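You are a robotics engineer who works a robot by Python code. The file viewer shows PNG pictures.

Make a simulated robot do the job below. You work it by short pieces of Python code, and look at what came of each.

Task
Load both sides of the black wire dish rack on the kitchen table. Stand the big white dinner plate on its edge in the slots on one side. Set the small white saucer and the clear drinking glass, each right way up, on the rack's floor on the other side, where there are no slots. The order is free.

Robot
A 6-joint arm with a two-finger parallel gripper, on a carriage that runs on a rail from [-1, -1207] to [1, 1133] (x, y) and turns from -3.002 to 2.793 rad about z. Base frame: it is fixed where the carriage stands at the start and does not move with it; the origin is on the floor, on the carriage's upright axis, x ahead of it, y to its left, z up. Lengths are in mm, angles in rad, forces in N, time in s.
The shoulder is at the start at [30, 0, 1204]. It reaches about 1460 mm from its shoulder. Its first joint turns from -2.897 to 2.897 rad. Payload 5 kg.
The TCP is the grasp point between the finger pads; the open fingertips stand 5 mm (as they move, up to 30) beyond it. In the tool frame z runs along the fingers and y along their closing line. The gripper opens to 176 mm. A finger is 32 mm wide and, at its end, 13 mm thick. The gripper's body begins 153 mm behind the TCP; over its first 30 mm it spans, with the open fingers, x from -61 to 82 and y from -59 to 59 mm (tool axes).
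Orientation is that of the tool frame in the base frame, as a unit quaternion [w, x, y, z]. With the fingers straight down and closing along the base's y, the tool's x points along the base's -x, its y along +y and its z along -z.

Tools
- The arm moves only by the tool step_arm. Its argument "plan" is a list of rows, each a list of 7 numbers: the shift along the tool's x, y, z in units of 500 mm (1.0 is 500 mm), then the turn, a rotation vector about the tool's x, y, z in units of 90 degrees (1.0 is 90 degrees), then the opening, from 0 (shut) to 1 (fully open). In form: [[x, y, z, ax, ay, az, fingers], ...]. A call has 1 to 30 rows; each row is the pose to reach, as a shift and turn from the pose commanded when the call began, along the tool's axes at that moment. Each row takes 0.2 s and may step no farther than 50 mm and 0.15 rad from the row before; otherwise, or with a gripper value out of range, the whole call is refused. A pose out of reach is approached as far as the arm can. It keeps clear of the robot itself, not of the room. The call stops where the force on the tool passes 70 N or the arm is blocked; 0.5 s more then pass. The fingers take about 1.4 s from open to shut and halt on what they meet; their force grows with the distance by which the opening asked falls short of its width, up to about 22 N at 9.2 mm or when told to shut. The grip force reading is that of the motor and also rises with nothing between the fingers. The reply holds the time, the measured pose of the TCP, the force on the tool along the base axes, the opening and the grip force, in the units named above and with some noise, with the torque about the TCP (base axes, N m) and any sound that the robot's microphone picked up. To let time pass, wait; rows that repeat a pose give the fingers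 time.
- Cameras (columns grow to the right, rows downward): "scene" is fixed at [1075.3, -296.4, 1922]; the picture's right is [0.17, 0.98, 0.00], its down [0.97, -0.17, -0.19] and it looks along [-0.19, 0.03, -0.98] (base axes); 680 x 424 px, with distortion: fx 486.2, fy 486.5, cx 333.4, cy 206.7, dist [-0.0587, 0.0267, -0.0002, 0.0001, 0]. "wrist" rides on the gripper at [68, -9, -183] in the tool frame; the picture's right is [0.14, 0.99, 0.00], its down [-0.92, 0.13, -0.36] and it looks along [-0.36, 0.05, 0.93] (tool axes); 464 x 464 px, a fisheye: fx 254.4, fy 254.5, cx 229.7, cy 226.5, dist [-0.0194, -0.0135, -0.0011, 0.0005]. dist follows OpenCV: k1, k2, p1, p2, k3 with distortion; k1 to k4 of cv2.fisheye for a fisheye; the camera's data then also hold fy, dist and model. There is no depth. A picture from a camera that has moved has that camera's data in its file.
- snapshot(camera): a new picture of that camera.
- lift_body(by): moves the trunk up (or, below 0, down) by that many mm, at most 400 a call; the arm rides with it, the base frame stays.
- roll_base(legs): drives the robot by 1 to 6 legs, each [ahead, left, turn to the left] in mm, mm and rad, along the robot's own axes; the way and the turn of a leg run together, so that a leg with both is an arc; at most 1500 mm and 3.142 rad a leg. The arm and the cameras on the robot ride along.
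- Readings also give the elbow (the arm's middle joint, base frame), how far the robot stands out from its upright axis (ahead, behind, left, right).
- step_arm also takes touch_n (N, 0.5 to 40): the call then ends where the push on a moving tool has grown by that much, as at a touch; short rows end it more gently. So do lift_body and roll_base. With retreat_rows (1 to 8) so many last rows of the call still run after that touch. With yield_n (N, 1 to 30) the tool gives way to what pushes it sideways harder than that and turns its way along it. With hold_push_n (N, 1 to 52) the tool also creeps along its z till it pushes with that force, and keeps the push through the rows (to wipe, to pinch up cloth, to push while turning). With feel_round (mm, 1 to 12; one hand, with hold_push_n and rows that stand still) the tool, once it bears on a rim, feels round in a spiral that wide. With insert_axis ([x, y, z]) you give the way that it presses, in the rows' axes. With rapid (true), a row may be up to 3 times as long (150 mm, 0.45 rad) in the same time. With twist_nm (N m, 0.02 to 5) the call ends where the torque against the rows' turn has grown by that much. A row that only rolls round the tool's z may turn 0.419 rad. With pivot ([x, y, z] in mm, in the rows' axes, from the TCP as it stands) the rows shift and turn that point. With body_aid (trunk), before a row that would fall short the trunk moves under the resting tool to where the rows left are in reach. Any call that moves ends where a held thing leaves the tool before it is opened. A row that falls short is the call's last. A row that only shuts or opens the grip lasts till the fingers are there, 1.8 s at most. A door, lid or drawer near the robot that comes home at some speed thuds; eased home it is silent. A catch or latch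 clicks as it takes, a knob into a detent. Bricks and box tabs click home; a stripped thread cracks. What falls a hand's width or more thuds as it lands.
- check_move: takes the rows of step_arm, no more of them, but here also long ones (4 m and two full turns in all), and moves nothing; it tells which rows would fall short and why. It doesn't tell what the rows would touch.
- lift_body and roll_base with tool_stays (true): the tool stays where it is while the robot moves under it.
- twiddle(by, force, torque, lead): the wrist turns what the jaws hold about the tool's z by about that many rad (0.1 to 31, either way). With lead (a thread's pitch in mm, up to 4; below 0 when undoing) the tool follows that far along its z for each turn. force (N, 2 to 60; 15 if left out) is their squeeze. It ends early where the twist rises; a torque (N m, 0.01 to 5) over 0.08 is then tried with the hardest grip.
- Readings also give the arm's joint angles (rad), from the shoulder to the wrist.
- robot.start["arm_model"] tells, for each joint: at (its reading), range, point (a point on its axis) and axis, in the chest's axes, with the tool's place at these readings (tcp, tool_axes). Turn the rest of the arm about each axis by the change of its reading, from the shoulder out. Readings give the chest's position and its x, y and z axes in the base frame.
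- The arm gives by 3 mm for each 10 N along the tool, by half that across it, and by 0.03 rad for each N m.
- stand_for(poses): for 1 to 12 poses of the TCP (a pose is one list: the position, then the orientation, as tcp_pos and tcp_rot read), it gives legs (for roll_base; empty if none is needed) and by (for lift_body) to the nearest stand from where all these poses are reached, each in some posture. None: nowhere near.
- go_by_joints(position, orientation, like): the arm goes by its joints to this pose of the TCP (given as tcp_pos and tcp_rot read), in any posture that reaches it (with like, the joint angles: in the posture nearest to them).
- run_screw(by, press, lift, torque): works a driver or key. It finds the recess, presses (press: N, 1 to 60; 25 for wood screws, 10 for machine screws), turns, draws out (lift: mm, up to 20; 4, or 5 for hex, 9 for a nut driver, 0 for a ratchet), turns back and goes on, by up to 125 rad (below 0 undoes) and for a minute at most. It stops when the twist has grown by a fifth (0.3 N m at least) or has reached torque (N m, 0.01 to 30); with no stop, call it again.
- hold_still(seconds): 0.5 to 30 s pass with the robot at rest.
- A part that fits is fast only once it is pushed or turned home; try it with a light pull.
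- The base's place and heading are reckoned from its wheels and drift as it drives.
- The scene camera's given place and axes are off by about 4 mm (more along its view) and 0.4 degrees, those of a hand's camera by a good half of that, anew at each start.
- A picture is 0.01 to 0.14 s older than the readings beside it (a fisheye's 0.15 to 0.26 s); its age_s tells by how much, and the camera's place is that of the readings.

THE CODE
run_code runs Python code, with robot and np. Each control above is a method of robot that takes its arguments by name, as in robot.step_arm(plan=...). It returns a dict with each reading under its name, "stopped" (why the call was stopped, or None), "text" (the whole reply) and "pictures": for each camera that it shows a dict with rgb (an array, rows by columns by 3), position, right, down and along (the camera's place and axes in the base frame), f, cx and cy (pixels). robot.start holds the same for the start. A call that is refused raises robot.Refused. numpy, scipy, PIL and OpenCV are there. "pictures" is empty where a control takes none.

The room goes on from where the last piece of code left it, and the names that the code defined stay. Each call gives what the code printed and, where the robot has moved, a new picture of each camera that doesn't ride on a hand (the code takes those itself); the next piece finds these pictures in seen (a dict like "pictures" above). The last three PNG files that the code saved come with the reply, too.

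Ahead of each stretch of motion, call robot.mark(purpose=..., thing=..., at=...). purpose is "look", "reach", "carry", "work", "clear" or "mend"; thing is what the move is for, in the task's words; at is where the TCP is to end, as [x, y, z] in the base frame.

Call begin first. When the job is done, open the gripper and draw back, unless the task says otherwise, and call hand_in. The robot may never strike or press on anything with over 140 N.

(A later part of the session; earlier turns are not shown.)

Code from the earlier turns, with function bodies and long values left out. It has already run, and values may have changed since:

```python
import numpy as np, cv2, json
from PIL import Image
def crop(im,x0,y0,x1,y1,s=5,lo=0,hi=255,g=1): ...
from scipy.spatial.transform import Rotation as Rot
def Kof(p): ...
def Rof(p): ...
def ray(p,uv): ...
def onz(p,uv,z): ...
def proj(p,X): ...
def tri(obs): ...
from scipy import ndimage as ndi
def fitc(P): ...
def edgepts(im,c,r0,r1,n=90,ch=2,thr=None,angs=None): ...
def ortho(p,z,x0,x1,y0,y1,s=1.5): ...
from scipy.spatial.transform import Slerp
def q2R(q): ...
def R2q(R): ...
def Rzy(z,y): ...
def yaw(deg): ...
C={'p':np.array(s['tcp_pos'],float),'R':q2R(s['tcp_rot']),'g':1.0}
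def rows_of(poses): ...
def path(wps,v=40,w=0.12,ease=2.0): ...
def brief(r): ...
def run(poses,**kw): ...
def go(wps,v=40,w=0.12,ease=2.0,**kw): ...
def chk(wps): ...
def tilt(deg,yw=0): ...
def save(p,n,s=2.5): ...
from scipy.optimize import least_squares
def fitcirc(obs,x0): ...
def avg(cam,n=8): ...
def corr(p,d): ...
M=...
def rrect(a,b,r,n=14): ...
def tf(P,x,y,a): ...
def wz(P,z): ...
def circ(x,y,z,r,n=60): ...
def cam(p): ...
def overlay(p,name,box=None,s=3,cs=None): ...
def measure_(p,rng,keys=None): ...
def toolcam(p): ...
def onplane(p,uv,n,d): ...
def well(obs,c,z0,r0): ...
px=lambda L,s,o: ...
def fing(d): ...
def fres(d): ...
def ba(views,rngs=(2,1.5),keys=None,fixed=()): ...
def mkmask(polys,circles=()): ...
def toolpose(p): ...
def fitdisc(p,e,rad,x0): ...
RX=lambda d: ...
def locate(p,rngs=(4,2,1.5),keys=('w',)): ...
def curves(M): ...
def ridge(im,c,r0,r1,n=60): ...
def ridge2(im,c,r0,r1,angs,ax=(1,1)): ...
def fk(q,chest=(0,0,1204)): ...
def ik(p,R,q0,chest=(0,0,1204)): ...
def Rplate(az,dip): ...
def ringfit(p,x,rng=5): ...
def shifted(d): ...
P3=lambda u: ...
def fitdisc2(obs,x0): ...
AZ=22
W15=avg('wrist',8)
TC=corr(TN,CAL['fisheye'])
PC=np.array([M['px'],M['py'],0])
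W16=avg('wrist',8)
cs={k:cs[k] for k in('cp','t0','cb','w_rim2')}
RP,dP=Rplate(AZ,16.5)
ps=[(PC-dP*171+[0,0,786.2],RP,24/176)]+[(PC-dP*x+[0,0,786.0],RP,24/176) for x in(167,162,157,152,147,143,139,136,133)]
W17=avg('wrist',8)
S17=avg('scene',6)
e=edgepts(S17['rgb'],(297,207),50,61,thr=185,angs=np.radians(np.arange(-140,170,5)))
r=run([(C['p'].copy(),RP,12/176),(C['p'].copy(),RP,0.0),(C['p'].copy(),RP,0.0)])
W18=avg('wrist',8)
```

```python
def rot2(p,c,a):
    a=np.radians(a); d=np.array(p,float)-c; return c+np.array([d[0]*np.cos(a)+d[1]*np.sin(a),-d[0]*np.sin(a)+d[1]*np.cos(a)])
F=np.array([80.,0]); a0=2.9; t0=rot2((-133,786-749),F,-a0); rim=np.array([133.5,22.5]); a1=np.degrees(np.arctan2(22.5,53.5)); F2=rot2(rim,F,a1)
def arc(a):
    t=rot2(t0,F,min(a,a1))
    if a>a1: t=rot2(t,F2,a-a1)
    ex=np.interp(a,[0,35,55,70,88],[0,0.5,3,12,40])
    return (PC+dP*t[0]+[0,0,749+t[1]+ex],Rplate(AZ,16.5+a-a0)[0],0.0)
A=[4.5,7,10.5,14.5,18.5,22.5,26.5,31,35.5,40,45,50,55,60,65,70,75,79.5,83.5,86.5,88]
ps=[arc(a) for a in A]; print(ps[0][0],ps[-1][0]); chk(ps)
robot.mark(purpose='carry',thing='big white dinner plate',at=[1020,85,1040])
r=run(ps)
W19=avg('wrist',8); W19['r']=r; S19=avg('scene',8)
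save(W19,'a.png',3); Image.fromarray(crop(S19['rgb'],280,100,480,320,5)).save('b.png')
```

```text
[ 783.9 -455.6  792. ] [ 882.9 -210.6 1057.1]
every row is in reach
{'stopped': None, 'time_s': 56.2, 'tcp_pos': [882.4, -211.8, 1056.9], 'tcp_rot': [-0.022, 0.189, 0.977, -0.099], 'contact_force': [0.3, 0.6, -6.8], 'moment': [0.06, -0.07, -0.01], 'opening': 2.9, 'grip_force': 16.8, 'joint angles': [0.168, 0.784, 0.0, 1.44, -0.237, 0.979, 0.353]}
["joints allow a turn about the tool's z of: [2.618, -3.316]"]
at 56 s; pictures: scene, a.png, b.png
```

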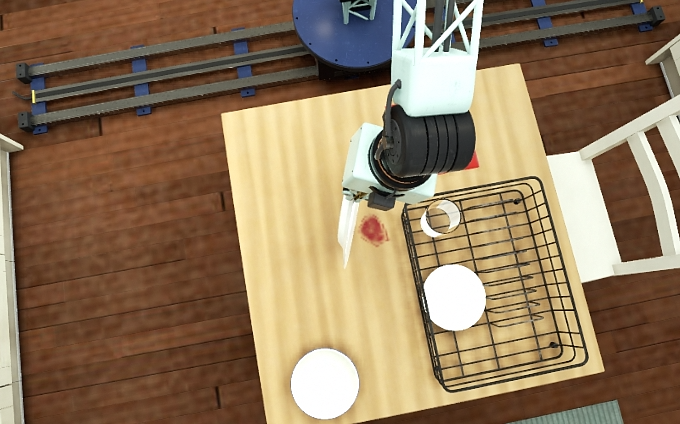

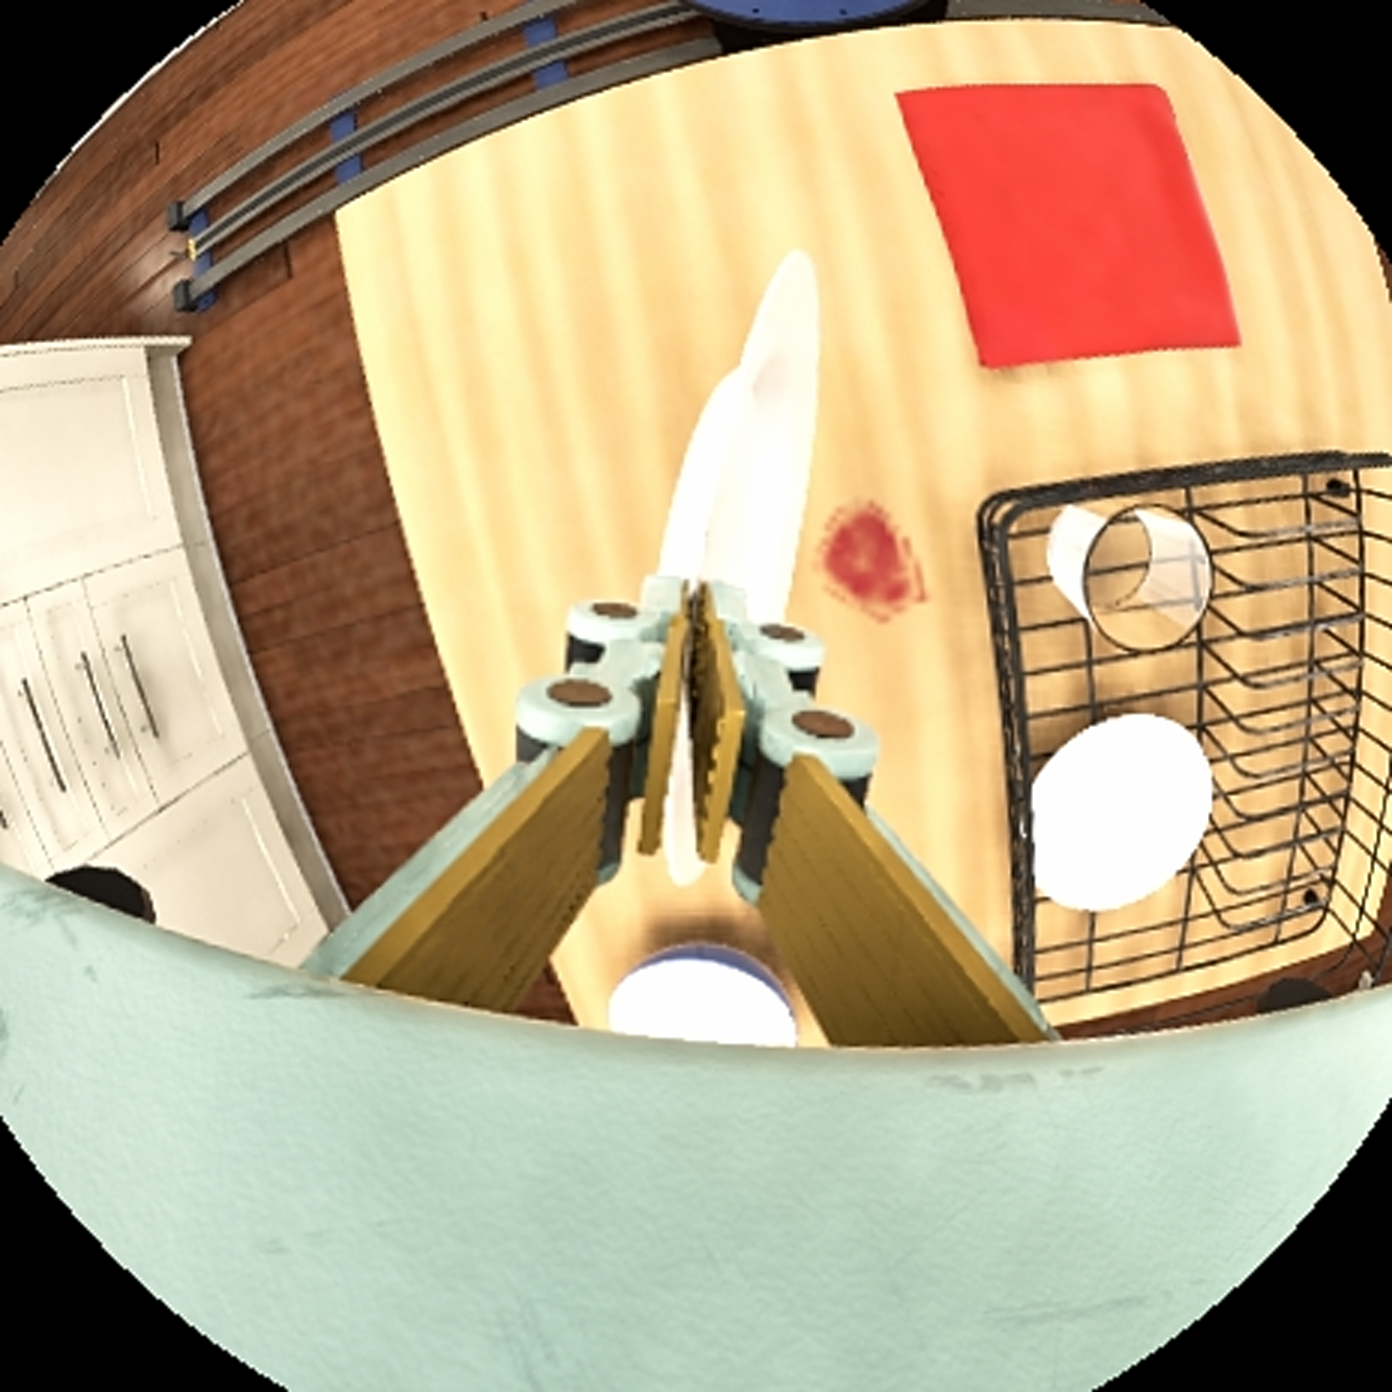

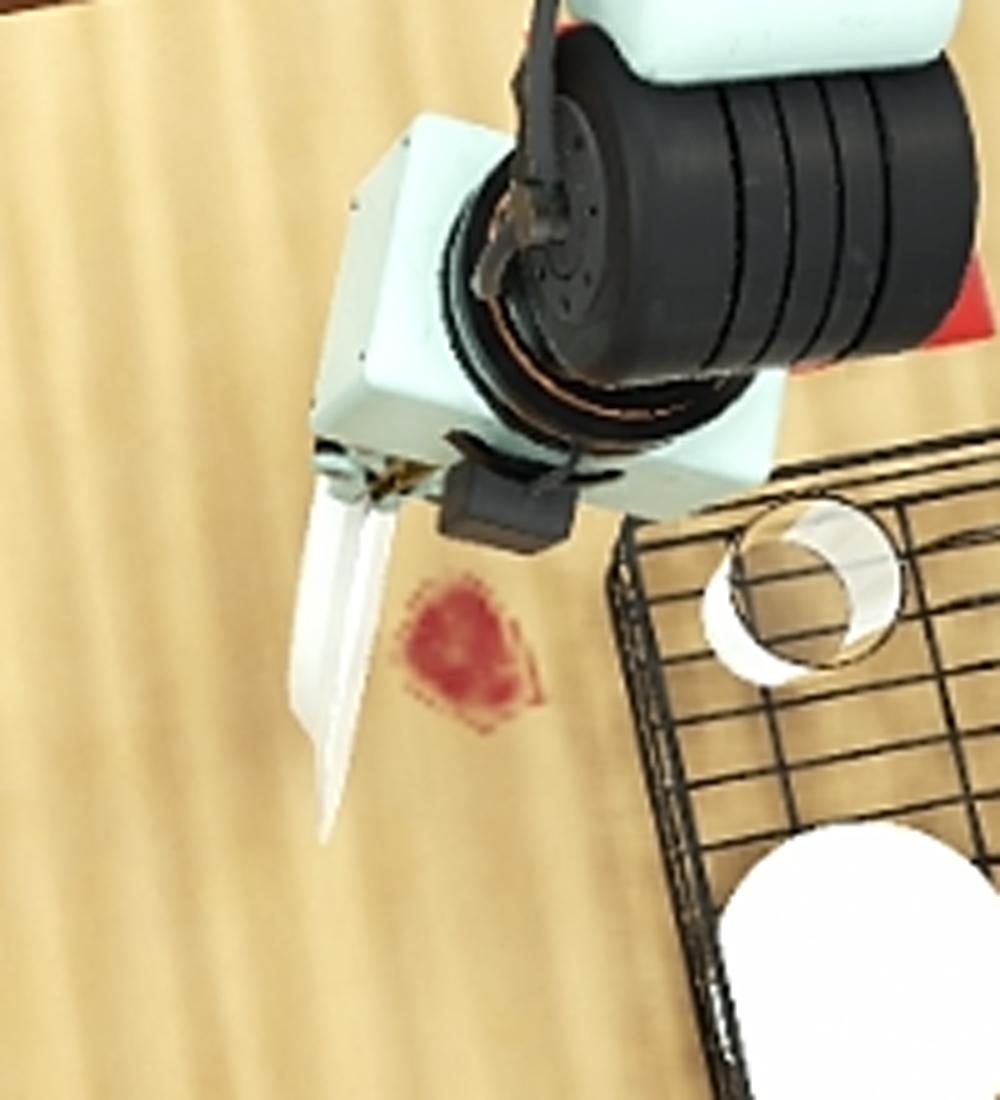

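```python
def ring(x,rad,depth,n=72):
    # x: centre (3) in the given frame, then normal's angles; ring lies 'depth' behind the rim plane
    R=Rot.from_euler('xz',x[3:5],degrees=True); th=np.linspace(0,2*np.pi,n,endpoint=False)
    return R.apply(np.c_[rad*np.cos(th),np.full(n,-depth),rad*np.sin(th)])+x[:3]
def edge_obs(im,uv,idx,rng,sign_c):
    t=np.roll(uv,-1,0)-np.roll(uv,1,0); t/=np.linalg.norm(t,axis=1,keepdims=True); nn=np.c_[-t[:,1],t[:,0]]
    nn*=np.sign(((uv-uv.mean(0))*nn).sum(1))[:,None]; out=[]; ch=im[...,2]-0.8*im[...,0]
    for i in idx:
        ss=np.arange(-rng-2,rng+2,.1); xy=uv[i]+ss[:,None]*nn[i]
        v=-ndi.gaussian_filter1d(ndi.map_coordinates(im[...,2],[xy[:,1],xy[:,0]],order=1),6,order=1)*10; j=20+np.argmax(v[20:-20])
        if v[j]>12 and j not in(20,len(v)-21): out.append((i,xy[j],nn[i]))
    return out
def fitplate(p,x,free_base=False):
    x=np.array(x,float)
    for rng in(6,3,1.5):
        uv=proj(TC,ring(x,134.3,0)); ub=proj(TC,ring(x,x[5],x[6])); th=np.arange(72)*5
        ok=[i for i in range(72) if (uv[i,1]<198 and 0<=th[i]<130) or uv[i,1]<118 or uv[i,1]>288]
        o1=edge_obs(p['rgb'],uv,ok,rng,1); o2=edge_obs(p['rgb'],ub,[i for i in range(72) if th[i]>240 and 126<ub[i,1]<188],rng,1)
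        def f(y):
            a=proj(TC,ring(y,134.3,0)); b=proj(TC,ring(y,y[5],y[6])); top=ring(y,134.3,0)[54]
            return np.r_[[(a[i]-q)@n+.5 for i,q,n in o1],[(b[i]-q)@n+.3 for i,q,n in o2],top[1]/1.0,(y[5:]-x[5:])/(10 if free_base else .05)]
        rr=least_squares(f,x,loss='soft_l1',f_scale=.4); x=rr.x
    print(len(o1),len(o2),np.round(x,2).tolist(),round(np.median(abs(rr.fun)),2),'top',ring(x,134.3,0)[54]); return x
xp=fitplate(W19,[0,31.6,133.5,-13.6,0,82,24],True)
def draw(p,camm,curvs,name,box,s):
    im=crop(p['rgb'],*box,s).copy()
    for P in curvs:
        for u in (proj(camm,P)-box[:2]+.5)*s-.5: cv2.circle(im,(int(round(u[0])),int(round(u[1]))),2,(255,0,255),-1)
    Image.fromarray(im).save(name)
draw(W19,TC,[ring(xp,134.3,0),ring(xp,xp[5],xp[6])],'a.png',(170,70,310,310),5)
fg19=[[(280,965),(500,750),(505,680),(555,595),(640,560),(680,400),(780,235),(835,260),(810,610),(895,740),(1080,1045),(820,1045),(715,890),(640,890),(510,1020)]]
W19['mask']=mkmask(fg19,[((1122,812),(115,115)),((1130,578),(100,90))]); W19['skip']=('c',); locate(W19)
tp,tR=toolpose(W19); print(tp,np.round(np.degrees((tR*C['R'].inv()).as_rotvec()),2).tolist())
draw(S19,cam(S19),[tR.apply(ring(xp,*a))+tp for a in((134.3,0),(xp[5],xp[6]))],'b.png',(325,185,375,280),12)
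n=tR.apply(Rot.from_euler('xz',xp[3:5],degrees=True).apply([0,1,0])); cW=tR.apply(xp[:3])+tp
pp=px([(289,705),(300,720),(312,742),(317,790),(320,830),(323,847)],5,(280,100)); dv=ray(cam(S19),pp[2])[0]; dv-=n*(dv@n)
Pq=onplane(cam(S19),pp,dv,dv@cW)-cW; print([(round(float(np.linalg.norm(q-n*(q@n))),1),round(float(-q@n),1)) for q in Pq])
```

```text
40 13 [-2.12, 31.66, 132.0, -14.69, -0.53, 79.87, 23.27] 0.1 top [-2.4 -2.4  2.1]
loc 258 5.4 [0.99, 0.1, 0.2, 0.16, 0.06, -0.05]
[ 882.8 -211.6 1055.1] [0.21, 0.34, 0.02]
[(79.6, 22.7), (85.0, 17.1), (93.1, 10.5), (112.3, 4.8), (128.4, 0.5), (135.1, -2.0)]
at 56 s; pictures: a.png, b.png
```

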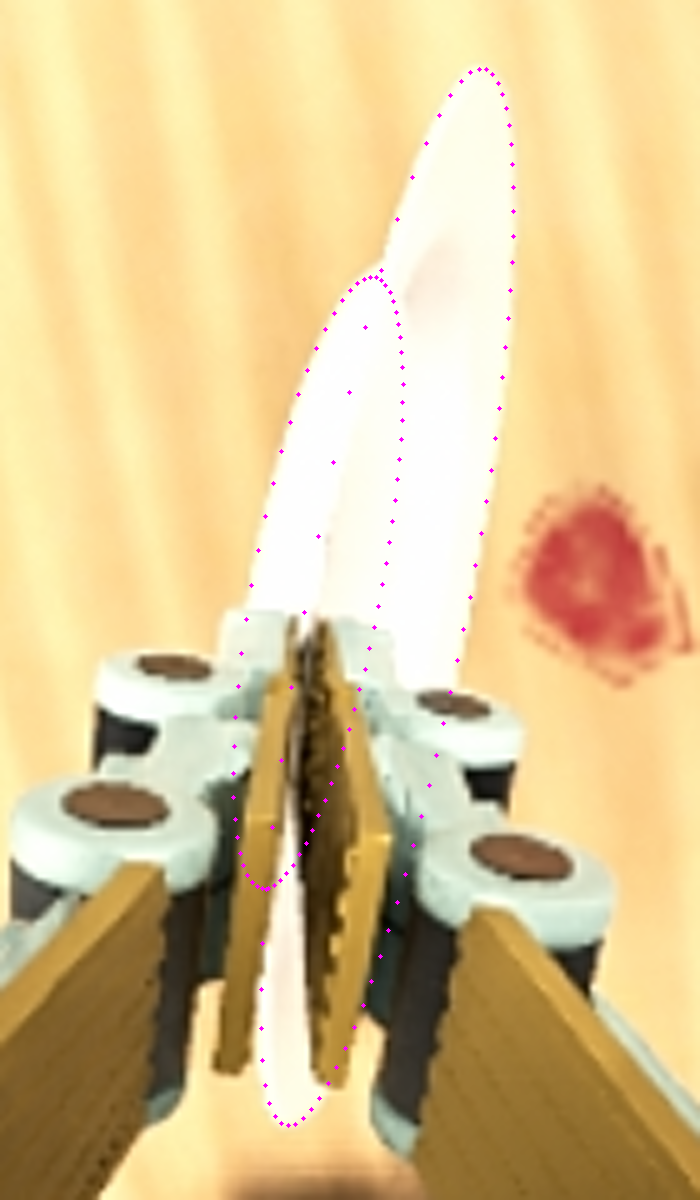

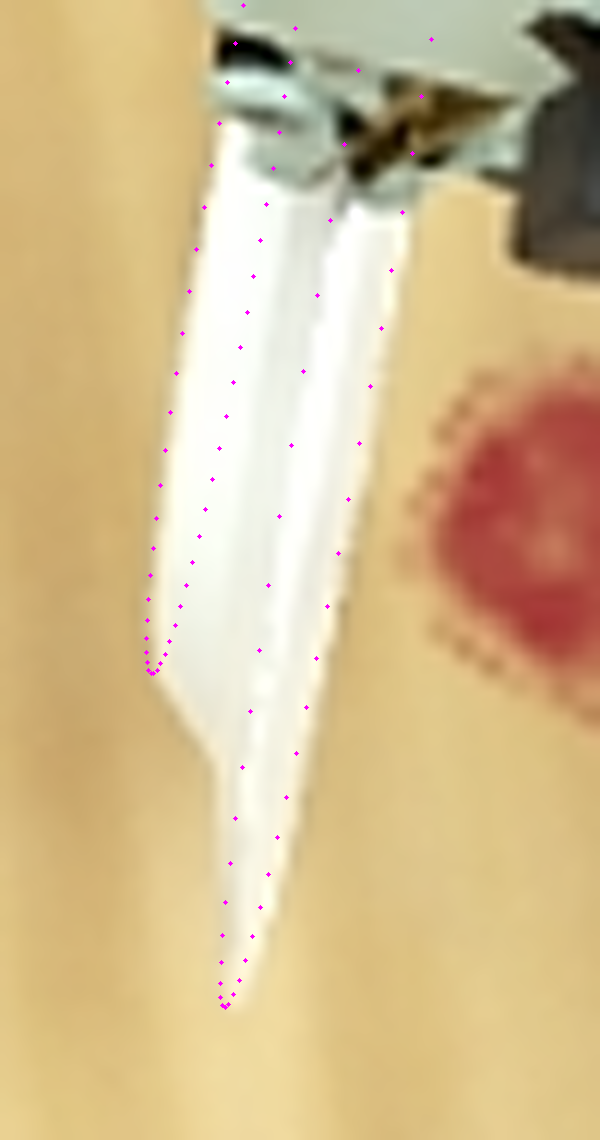

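```python
def plateR(lean):  # lean>0: top leans back toward +x; frame: y = face normal, z = down along the plate
    a=np.radians(lean); return Rzy([-np.sin(a),0,-np.cos(a)],[-np.cos(a),0,np.sin(a)])
def loop_pts(i):
    u=M['u0']+i*M['du']; a=np.array([(u,M['l0'],M['zc']),(u+M['ll'],M['l1'],M['lz']),(u+M['ll'],M['l2'],M['lz']),(u,M['l3'],M['zc']),(u,M['l0'],M['zc'])])
    return tf(np.vstack([np.linspace(p,q,50) for p,q in zip(a[:-1],a[1:])]),M['rx'],M['ry'],M['ra'])
def window(cy,cz,lean,k=3,wr=1.6):
    R=plateR(lean); xs=np.arange(990,1050,.25); ok=[]
    A,B=loop_pts(k),loop_pts(k+1)
    for x in xs:
        a=R.inv().apply(A-[x,cy,cz]); b=R.inv().apply(B-[x,cy,cz]); ra=np.hypot(a[:,0],a[:,2]); rb=np.hypot(b[:,0],b[:,2])
        fa=np.interp(ra,[79,93,134.3],[19.5,7.5,-1.5]); bb=np.interp(rb,[81,94,134.3],[23.5,11.5,1.5])
        ok.append(np.all((-a[:,1]<fa-wr)|(ra>136)) and np.all((-b[:,1]>bb+wr)|(rb>136)))
    x=xs[np.array(ok)]; return (x.min(),x.max()) if len(x) else None
CY=M['ry']+21
for lean in(-6,-3,0,3,6):
    print(lean,[(cz,tuple(map(float,window(CY,cz,lean) or ()))) for cz in(970,950,935,925,915,907,899)])
def tool_for(c,lean,xp):
    Rp=Rot.from_euler('xz',xp[3:5],degrees=True); R=Rot.from_euler('z',M['ra'],degrees=True)*plateR(lean)*Rp.inv(); return np.array(c)-R.apply(xp[:3]),R
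pa,Ra=tool_for((1008,CY,1005),-2,xp); print(pa)
SL=Slerp([0,1],Rot.concatenate([C['R'],Ra]))
wp=[((895,-195,1125),SL(0.2),0),((945,-80,1178),SL(0.62),0),((1000,60,1172),SL(0.97),0),(pa,Ra,0)]
ps=path(wp,v=26,w=0.11,ease=3); print(len(ps)); chk(ps)
allw=np.vstack([np.vstack([np.linspace(a,b,6) for a,b in zip(v[:-1],v[1:])]) for k,v in curves(M).items() if k[0]=='w']+[circ(933.5,-14,864,40)])
from scipy.spatial import cKDTree
KT=cKDTree(allw)
print([int(KT.query(R.apply(ring(xp,134.3,0))+p)[0].min()) for p,R,_ in ps])
```

```text
-6 [(970, (1002.75, 1024.25)), (950, (1004.25, 1021.5)), (935, (1003.5, 1018.75)), (925, (1002.75, 1011.25)), (915, (1002.5, 1009.25)), (907, (1002.0, 1008.75)), (899, (1002.0, 1008.0))]
-3 [(970, (1009.25, 1030.75)), (950, (1010.0, 1027.0)), (935, (1008.75, 1022.5)), (925, (1008.0, 1014.25)), (915, (1007.25, 1013.0)), (907, (1006.5, 1012.5)), (899, (1005.75, 1011.75))]
0 [(970, (1016.0, 1037.25)), (950, (1015.75, 1032.25)), (935, (1014.5, 1026.5)), (925, (1013.75, 1017.5)), (915, (1012.75, 1016.75)), (907, (1012.25, 1016.25)), (899, (1011.5, 1015.75))]
3 [(970, (1022.5, 1044.0)), (950, (1021.5, 1037.75)), (935, (1020.25, 1030.5)), (925, (1019.5, 1021.5)), (915, (1018.5, 1020.75)), (907, (1018.0, 1020.25)), (899, (1017.25, 1019.5))]
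6 [(970, (1029.25, 1049.75)), (950, (1027.5, 1043.25)), (935, (1026.25, 1034.75)), (925, (1025.5, 1025.75)), (915, (1024.75, 1024.75)), (907, ()), (899, ())]
[1000.4   79.8 1140.5]
22
every row is in reach
[107, 105, 103, 100, 92, 79, 64, 51, 41, 36, 36, 38, 40, 44, 43, 44, 48, 55, 58, 44, 32, 26]
at 56 s; pictures: scene
```

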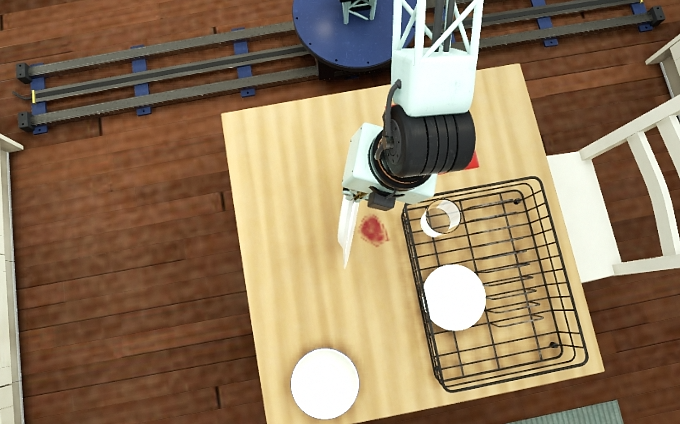

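```python
pa,Ra=tool_for((1015,CY,988),-3,xp)
SL=Slerp([0,1],Rot.concatenate([C['R'],Ra]))
wp=[((895,-195,1125),SL(0.2),0),((947,-80,1178),SL(0.62),0),((1001,62,1170),SL(0.97),0),(pa,Ra,0)]
robot.mark(purpose='carry',thing='big white dinner plate',at=list(map(float,tool_for((1010,CY,905),-3,xp)[0])))
r=go(wp,v=26,w=0.11,ease=3)
W20=avg('wrist',8); W20['r']=r; S20=avg('scene',8)
W20['mask']=mkmask(fg19); W20['skip']=('c',); locate(W20)
tp,tR=toolpose(W20); print(tp,C['p'],np.round(np.degrees((tR*C['R'].inv()).as_rotvec()),2).tolist())
xp2=fitplate(W20,xp)
print('centre',tR.apply(xp2[:3])+tp,'bottom',tR.apply(ring(xp2,134.3,0)[18])+tp,'n',np.round(tR.apply(Rot.from_euler('xz',xp2[3:5],degrees=True).apply([0,1,0])),3).tolist())
draw(W20,cam(W20),[tR.apply(ring(xp2,*a))+tp for a in((134.3,0),(xp[5],xp[6]))]+[loop_pts(3)[::4],loop_pts(4)[::4]],'a.png',(130,60,340,320),5)
draw(S20,cam(S20),[tR.apply(ring(xp2,*a))+tp for a in((134.3,0),(xp[5],xp[6]))],'b.png',(390,160,610,410),5)
```

```text
{'stopped': None, 'time_s': 61.2, 'tcp_pos': [1003.9, 81.5, 1121.8], 'tcp_rot': [0.106, -0.694, 0.704, -0.107], 'contact_force': [2.0, 0.8, -6.4], 'moment': [-0.01, 0.14, -0.02], 'opening': 2.3, 'grip_force': 16.8, 'joint angles': [-0.093, 0.719, 0.0, 1.438, -0.045, 0.686, -1.433]}
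["joints allow a turn about the tool's z of: [4.363, -1.571]"]
loc 397 13.3 [-0.24, -0.18, -1.02, 0.21, -0.07, -0.08]
[1004.7   79.9 1123.4] [1005.    79.8 1123.4] [-0.11, 0.28, -0.34]
32 5 [-3.58, 31.8, 127.14, -14.84, -0.45, 79.87, 23.27] 0.15 top [-3.8 -2.6 -2.7]
centre [1012.5   83.4  992.6] bottom [1018.5   83.2  858.4] n [-0.999, 0.009, -0.045]
at 61 s; pictures: scene, a.png, b.png
```

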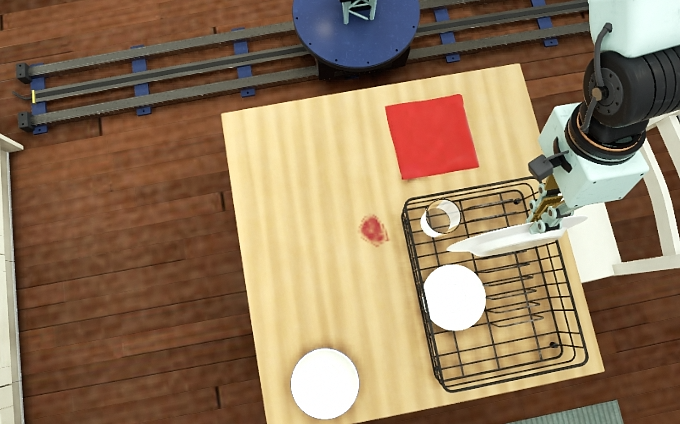

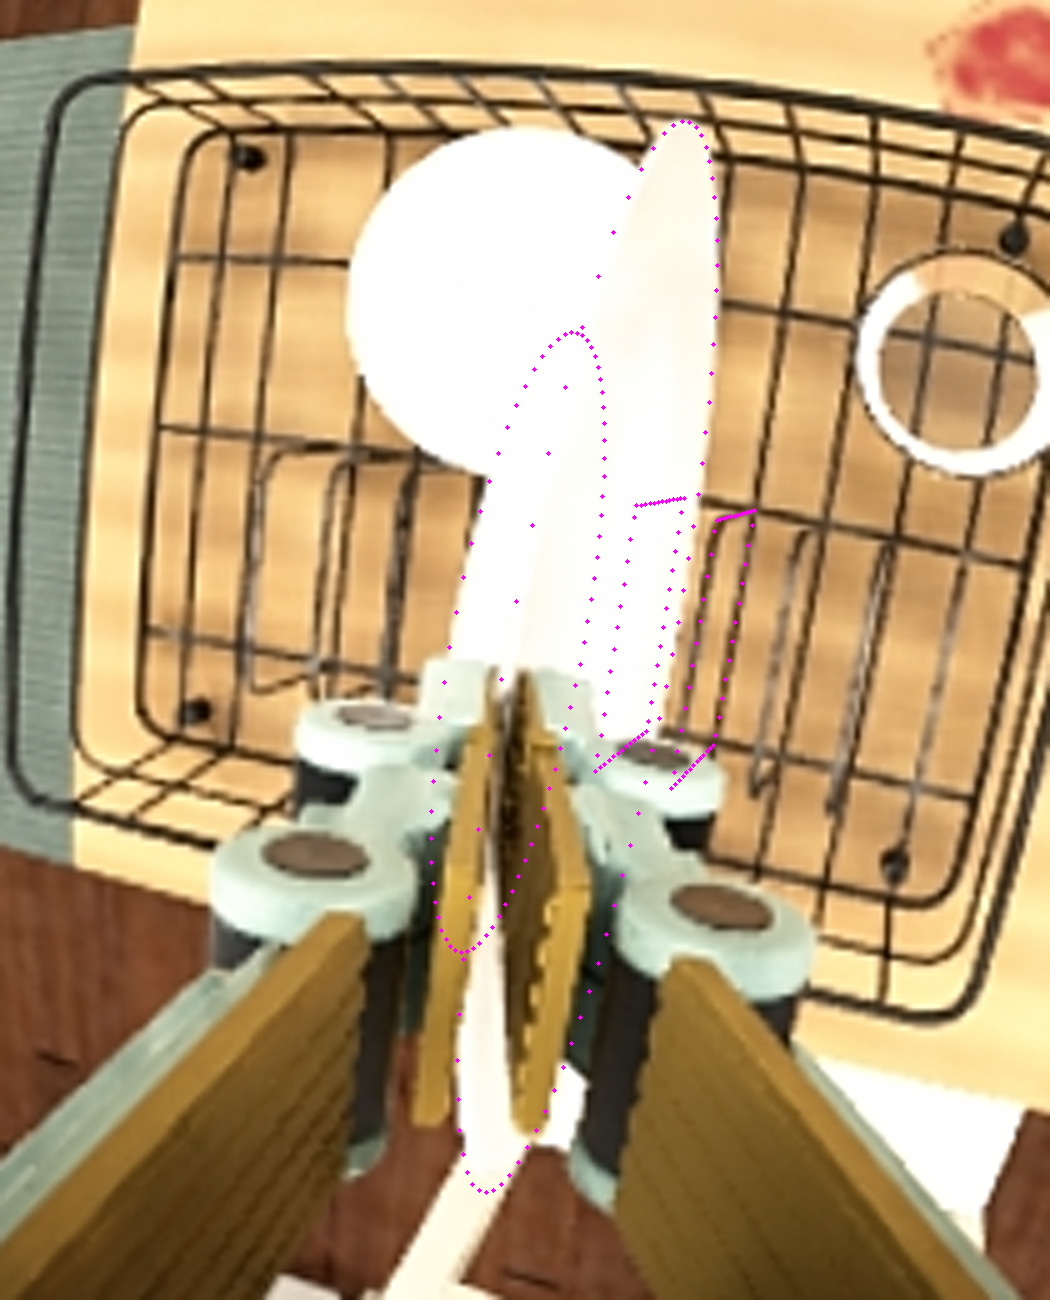

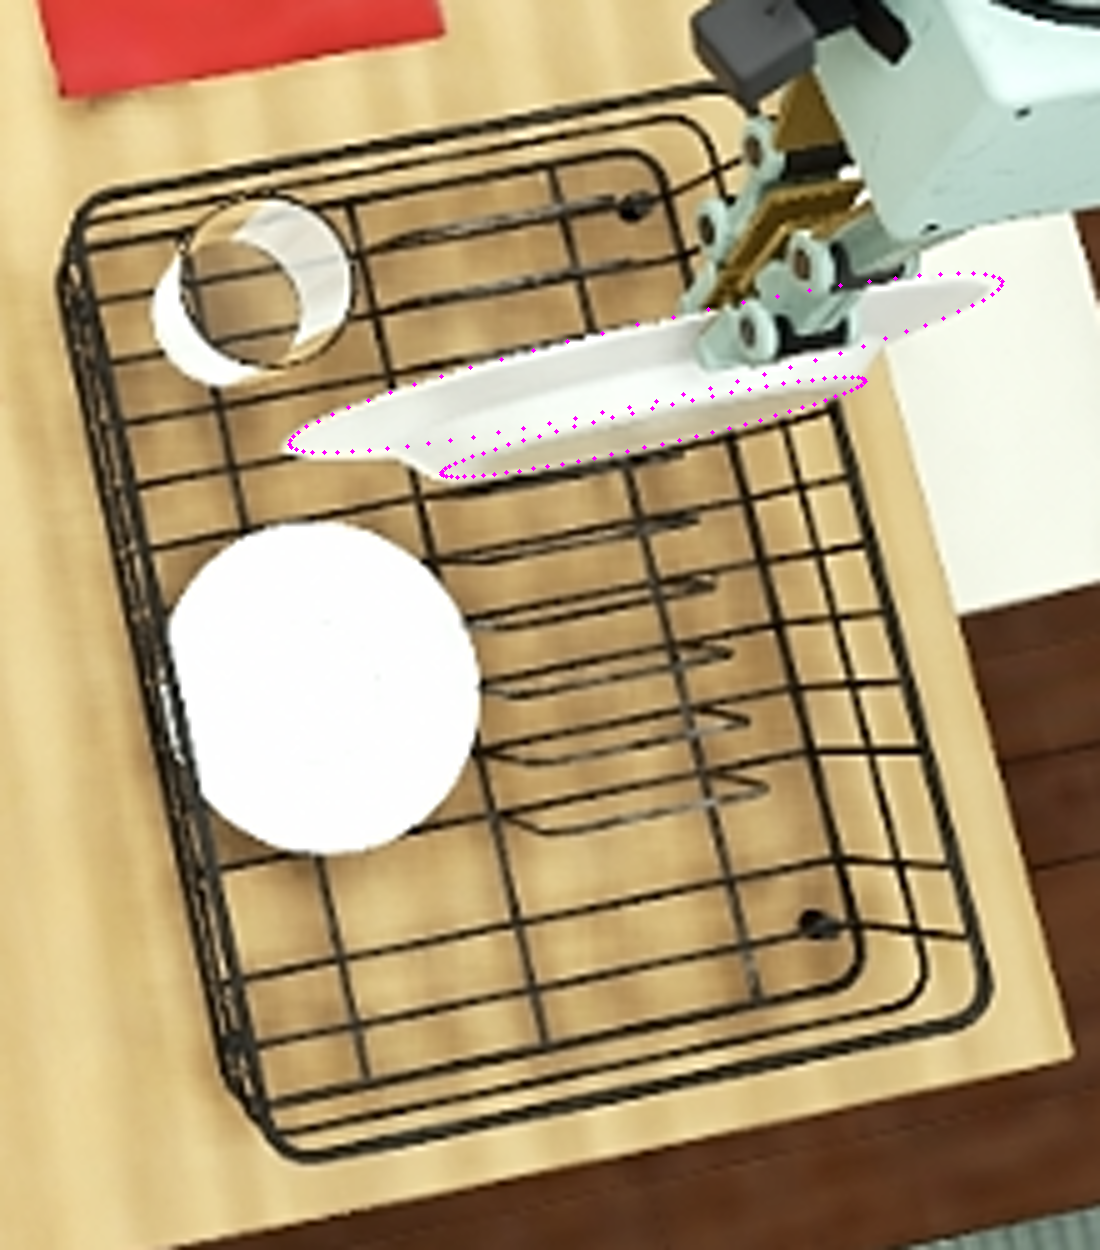

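```python
C.update(p=np.array([1004.7,80.0,1123.2]),R=Rot.from_rotvec(np.radians([-0.05,0.2,-0.35]))*C['R'])
W_=lambda x,z,l=-3.5: tool_for((x,CY,z),l,xp)+(0,)
r=go([W_(1015,965),W_(1013,942)],v=16,ease=1.5)
r=run([W_(x,z) for x,z in((1012,937),(1010.8,932),(1010.2,927),(1009.9,922),(1009.5,917),(1009.2,913),(1009,910),(1008.8,907.5),(1008.6,905),(1008.4,902.5),(1008.2,900),(1008,897.5),(1008,895))],touch_n=5)
W21=avg('wrist',8); W21['r']=r; S21=avg('scene',8)
W21['mask']=mkmask(fg19); W21['skip']=('c',); locate(W21)
tp,tR=toolpose(W21); print(tp)
print('centre',tR.apply(xp[:3])+tp,'bottom',tR.apply(ring(xp,134.3,0)[18])+tp,'n',np.round(tR.apply(Rot.from_euler('xz',xp[3:5],degrees=True).apply([0,1,0])),3).tolist())
draw(W21,cam(W21),[tR.apply(ring(xp,*a))+tp for a in((134.3,0),(xp[5],xp[6]))]+[loop_pts(3)[::4],loop_pts(4)[::4]],'a.png',(130,60,340,320),5)
draw(S21,cam(S21),[tR.apply(ring(xp,*a))+tp for a in((134.3,0),(xp[5],xp[6]))],'b.png',(390,160,610,410),5)
```

```text
{'stopped': None, 'time_s': 62.6, 'tcp_pos': [1001.1, 81.3, 1075.5], 'tcp_rot': [0.11, -0.697, 0.7, -0.112], 'contact_force': [-0.5, 0.0, -6.8], 'moment': [-0.03, 0.19, 0.04], 'opening': 2.8, 'grip_force': 16.6, 'joint angles': [-0.094, 0.749, 0.0, 1.494, -0.058, 0.586, -1.429]}
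["joints allow a turn about the tool's z of: [4.363, -1.571]"]
{'stopped': "stopped in row 10: the force on the tool changed by as much as was asked; the commanded pose now lies on the row's line, as far along as the tool got", 'time_s': 65.2, 'tcp_pos': [995.2, 80.6, 1043.1], 'tcp_rot': [0.112, -0.697, 0.7, -0.112], 'contact_force': [1.1, 0.2, -5.2], 'moment': [0.05, 0.12, 0.02], 'opening': 2.4, 'grip_force': 17.2, 'joint angles': [-0.093, 0.771, 0.0, 1.527, -0.061, 0.527, -1.424]}
["joints allow a turn about the tool's z of: [4.363, -1.571]", "stopped in row 10: the force on the tool changed by as much as was asked; the commanded pose now lies on the row's line, as far along as the tool got"]
loc 431 13.9 [-0.39, -0.32, -0.11, 0.03, 0.21, -0.01]
[ 997.6   79.1 1041.6]
centre [1008.4   81.   906.3] bottom [1016.2   80.6  772.2] n [-0.998, -0.004, -0.059]
at 65 s; pictures: scene, a.png, b.png
```

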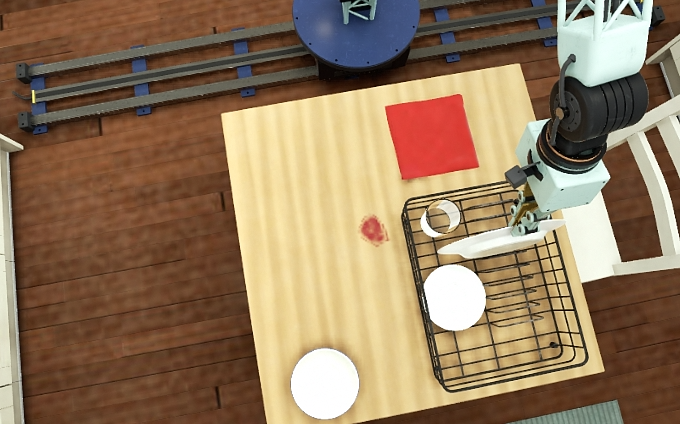

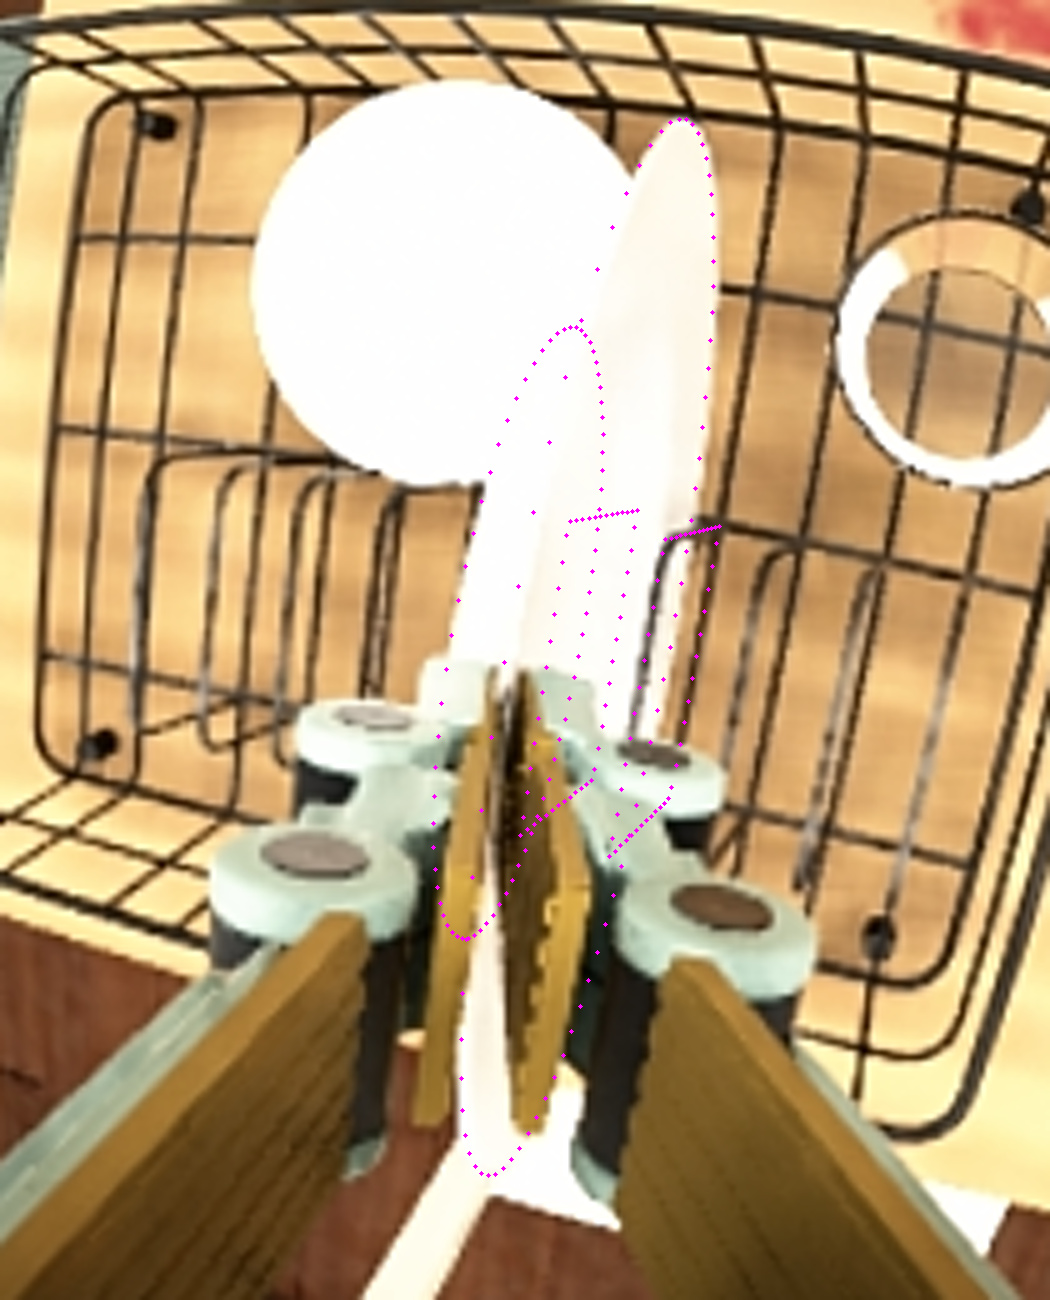

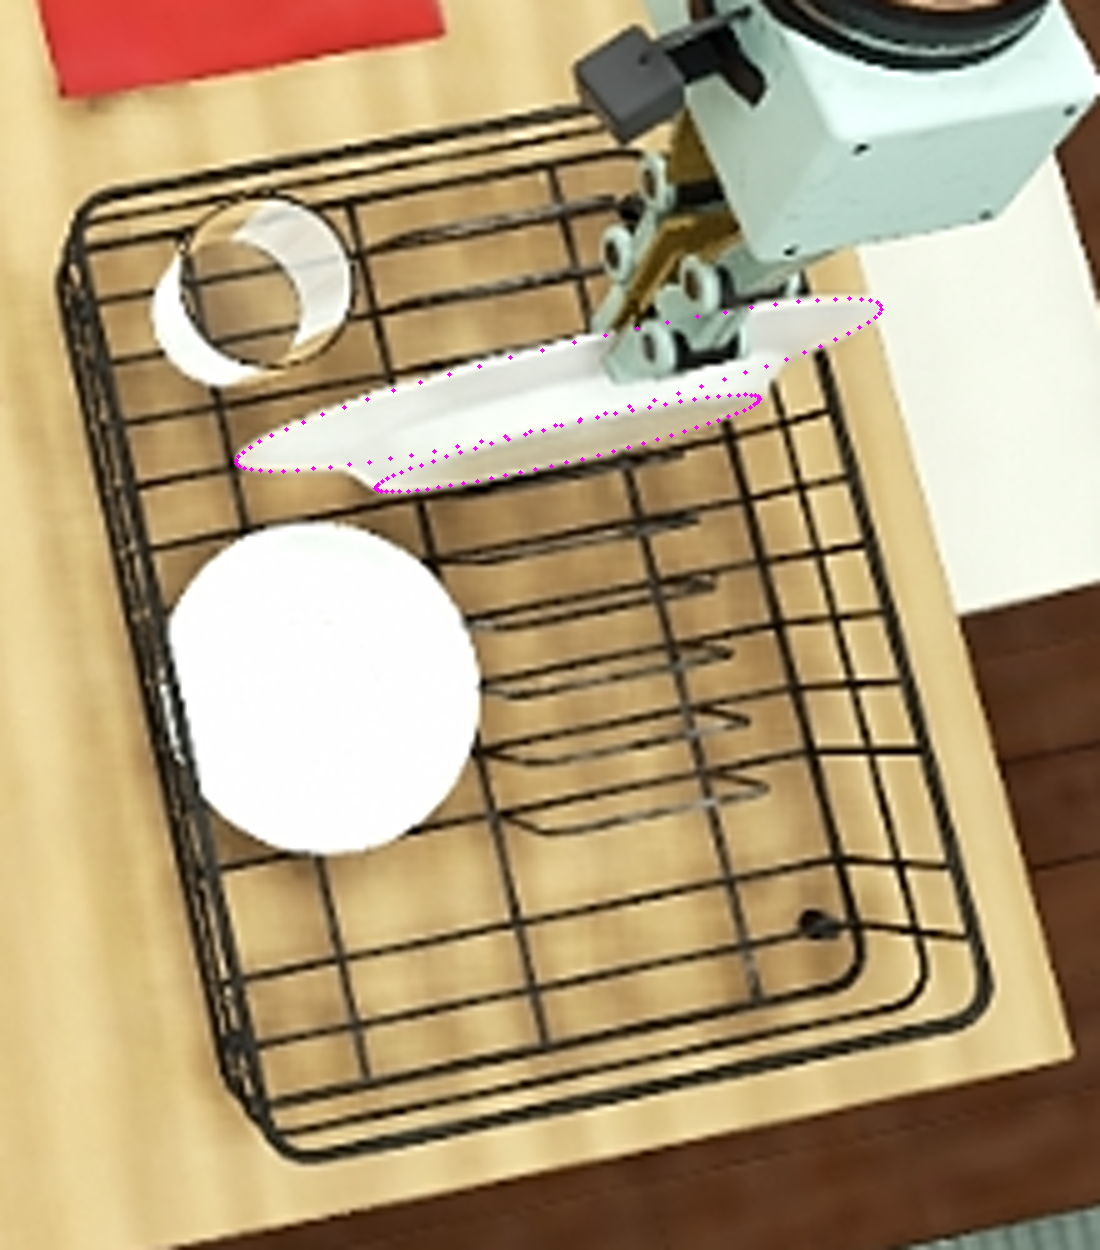

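```python
p_,R_,_=W_(1008.7,906.6); C.update(p=p_,R=R_)
bot=R_.apply(ring(xp,134.3,0)[18])+p_
def piv(d,g,dz=-0.8):
    Q=Rot.from_euler('y',d,degrees=True); return (bot+Q.apply(p_-bot)+[0,0,dz],Q*R_,g)
robot.mark(purpose='carry',thing='big white dinner plate',at=list(map(float,piv(3,0)[0])))
r=run([piv(0.8,0,-.3),piv(2,0,-.6),piv(3,0)])
pe,Re,_=piv(3,0); zt=Re.apply([0,0,1])
robot.mark(purpose='clear',thing='big white dinner plate',at=list(map(float,pe-zt*75)))
r=run([(pe,Re,14/176),(pe+[2,0,0],Re,28/176),(pe+[3,0,0]-zt*4,Re,40/176)]+[(pe+[3,0,0]-zt*d,Re,44/176) for d in(16,36,60,75)])
W22=avg('wrist',8); W22['r']=r; S22=avg('scene',8)
save(W22,'a.png',3); Image.fromarray(crop(S22['rgb'],390,160,610,410,5)).save('b.png')
```

```text
{'stopped': None, 'time_s': 66.2, 'tcp_pos': [1010.8, 79.2, 1043.1], 'tcp_rot': [0.095, -0.698, 0.704, -0.094], 'contact_force': [0.0, -0.5, -1.6], 'moment': [-0.07, 0.19, -0.05], 'opening': 2.7, 'grip_force': 16.8, 'joint angles': [-0.089, 0.805, 0.0, 1.438, -0.042, 0.632, -1.443]}
["joints allow a turn about the tool's z of: [4.363, -1.571]"]
{'stopped': None, 'time_s': 69.3, 'tcp_pos': [995.4, 79.6, 1113.3], 'tcp_rot': [0.094, -0.698, 0.704, -0.093], 'contact_force': [0.0, 0.2, -0.4], 'moment': [-0.01, -0.03, -0.03], 'opening': 44.2, 'grip_force': 0.1, 'joint angles': [-0.091, 0.728, 0.0, 1.433, -0.037, 0.717, -1.449]}
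["joints allow a turn about the tool's z of: [4.363, -1.571]"]
at 69 s; pictures: scene, a.png, b.png
```

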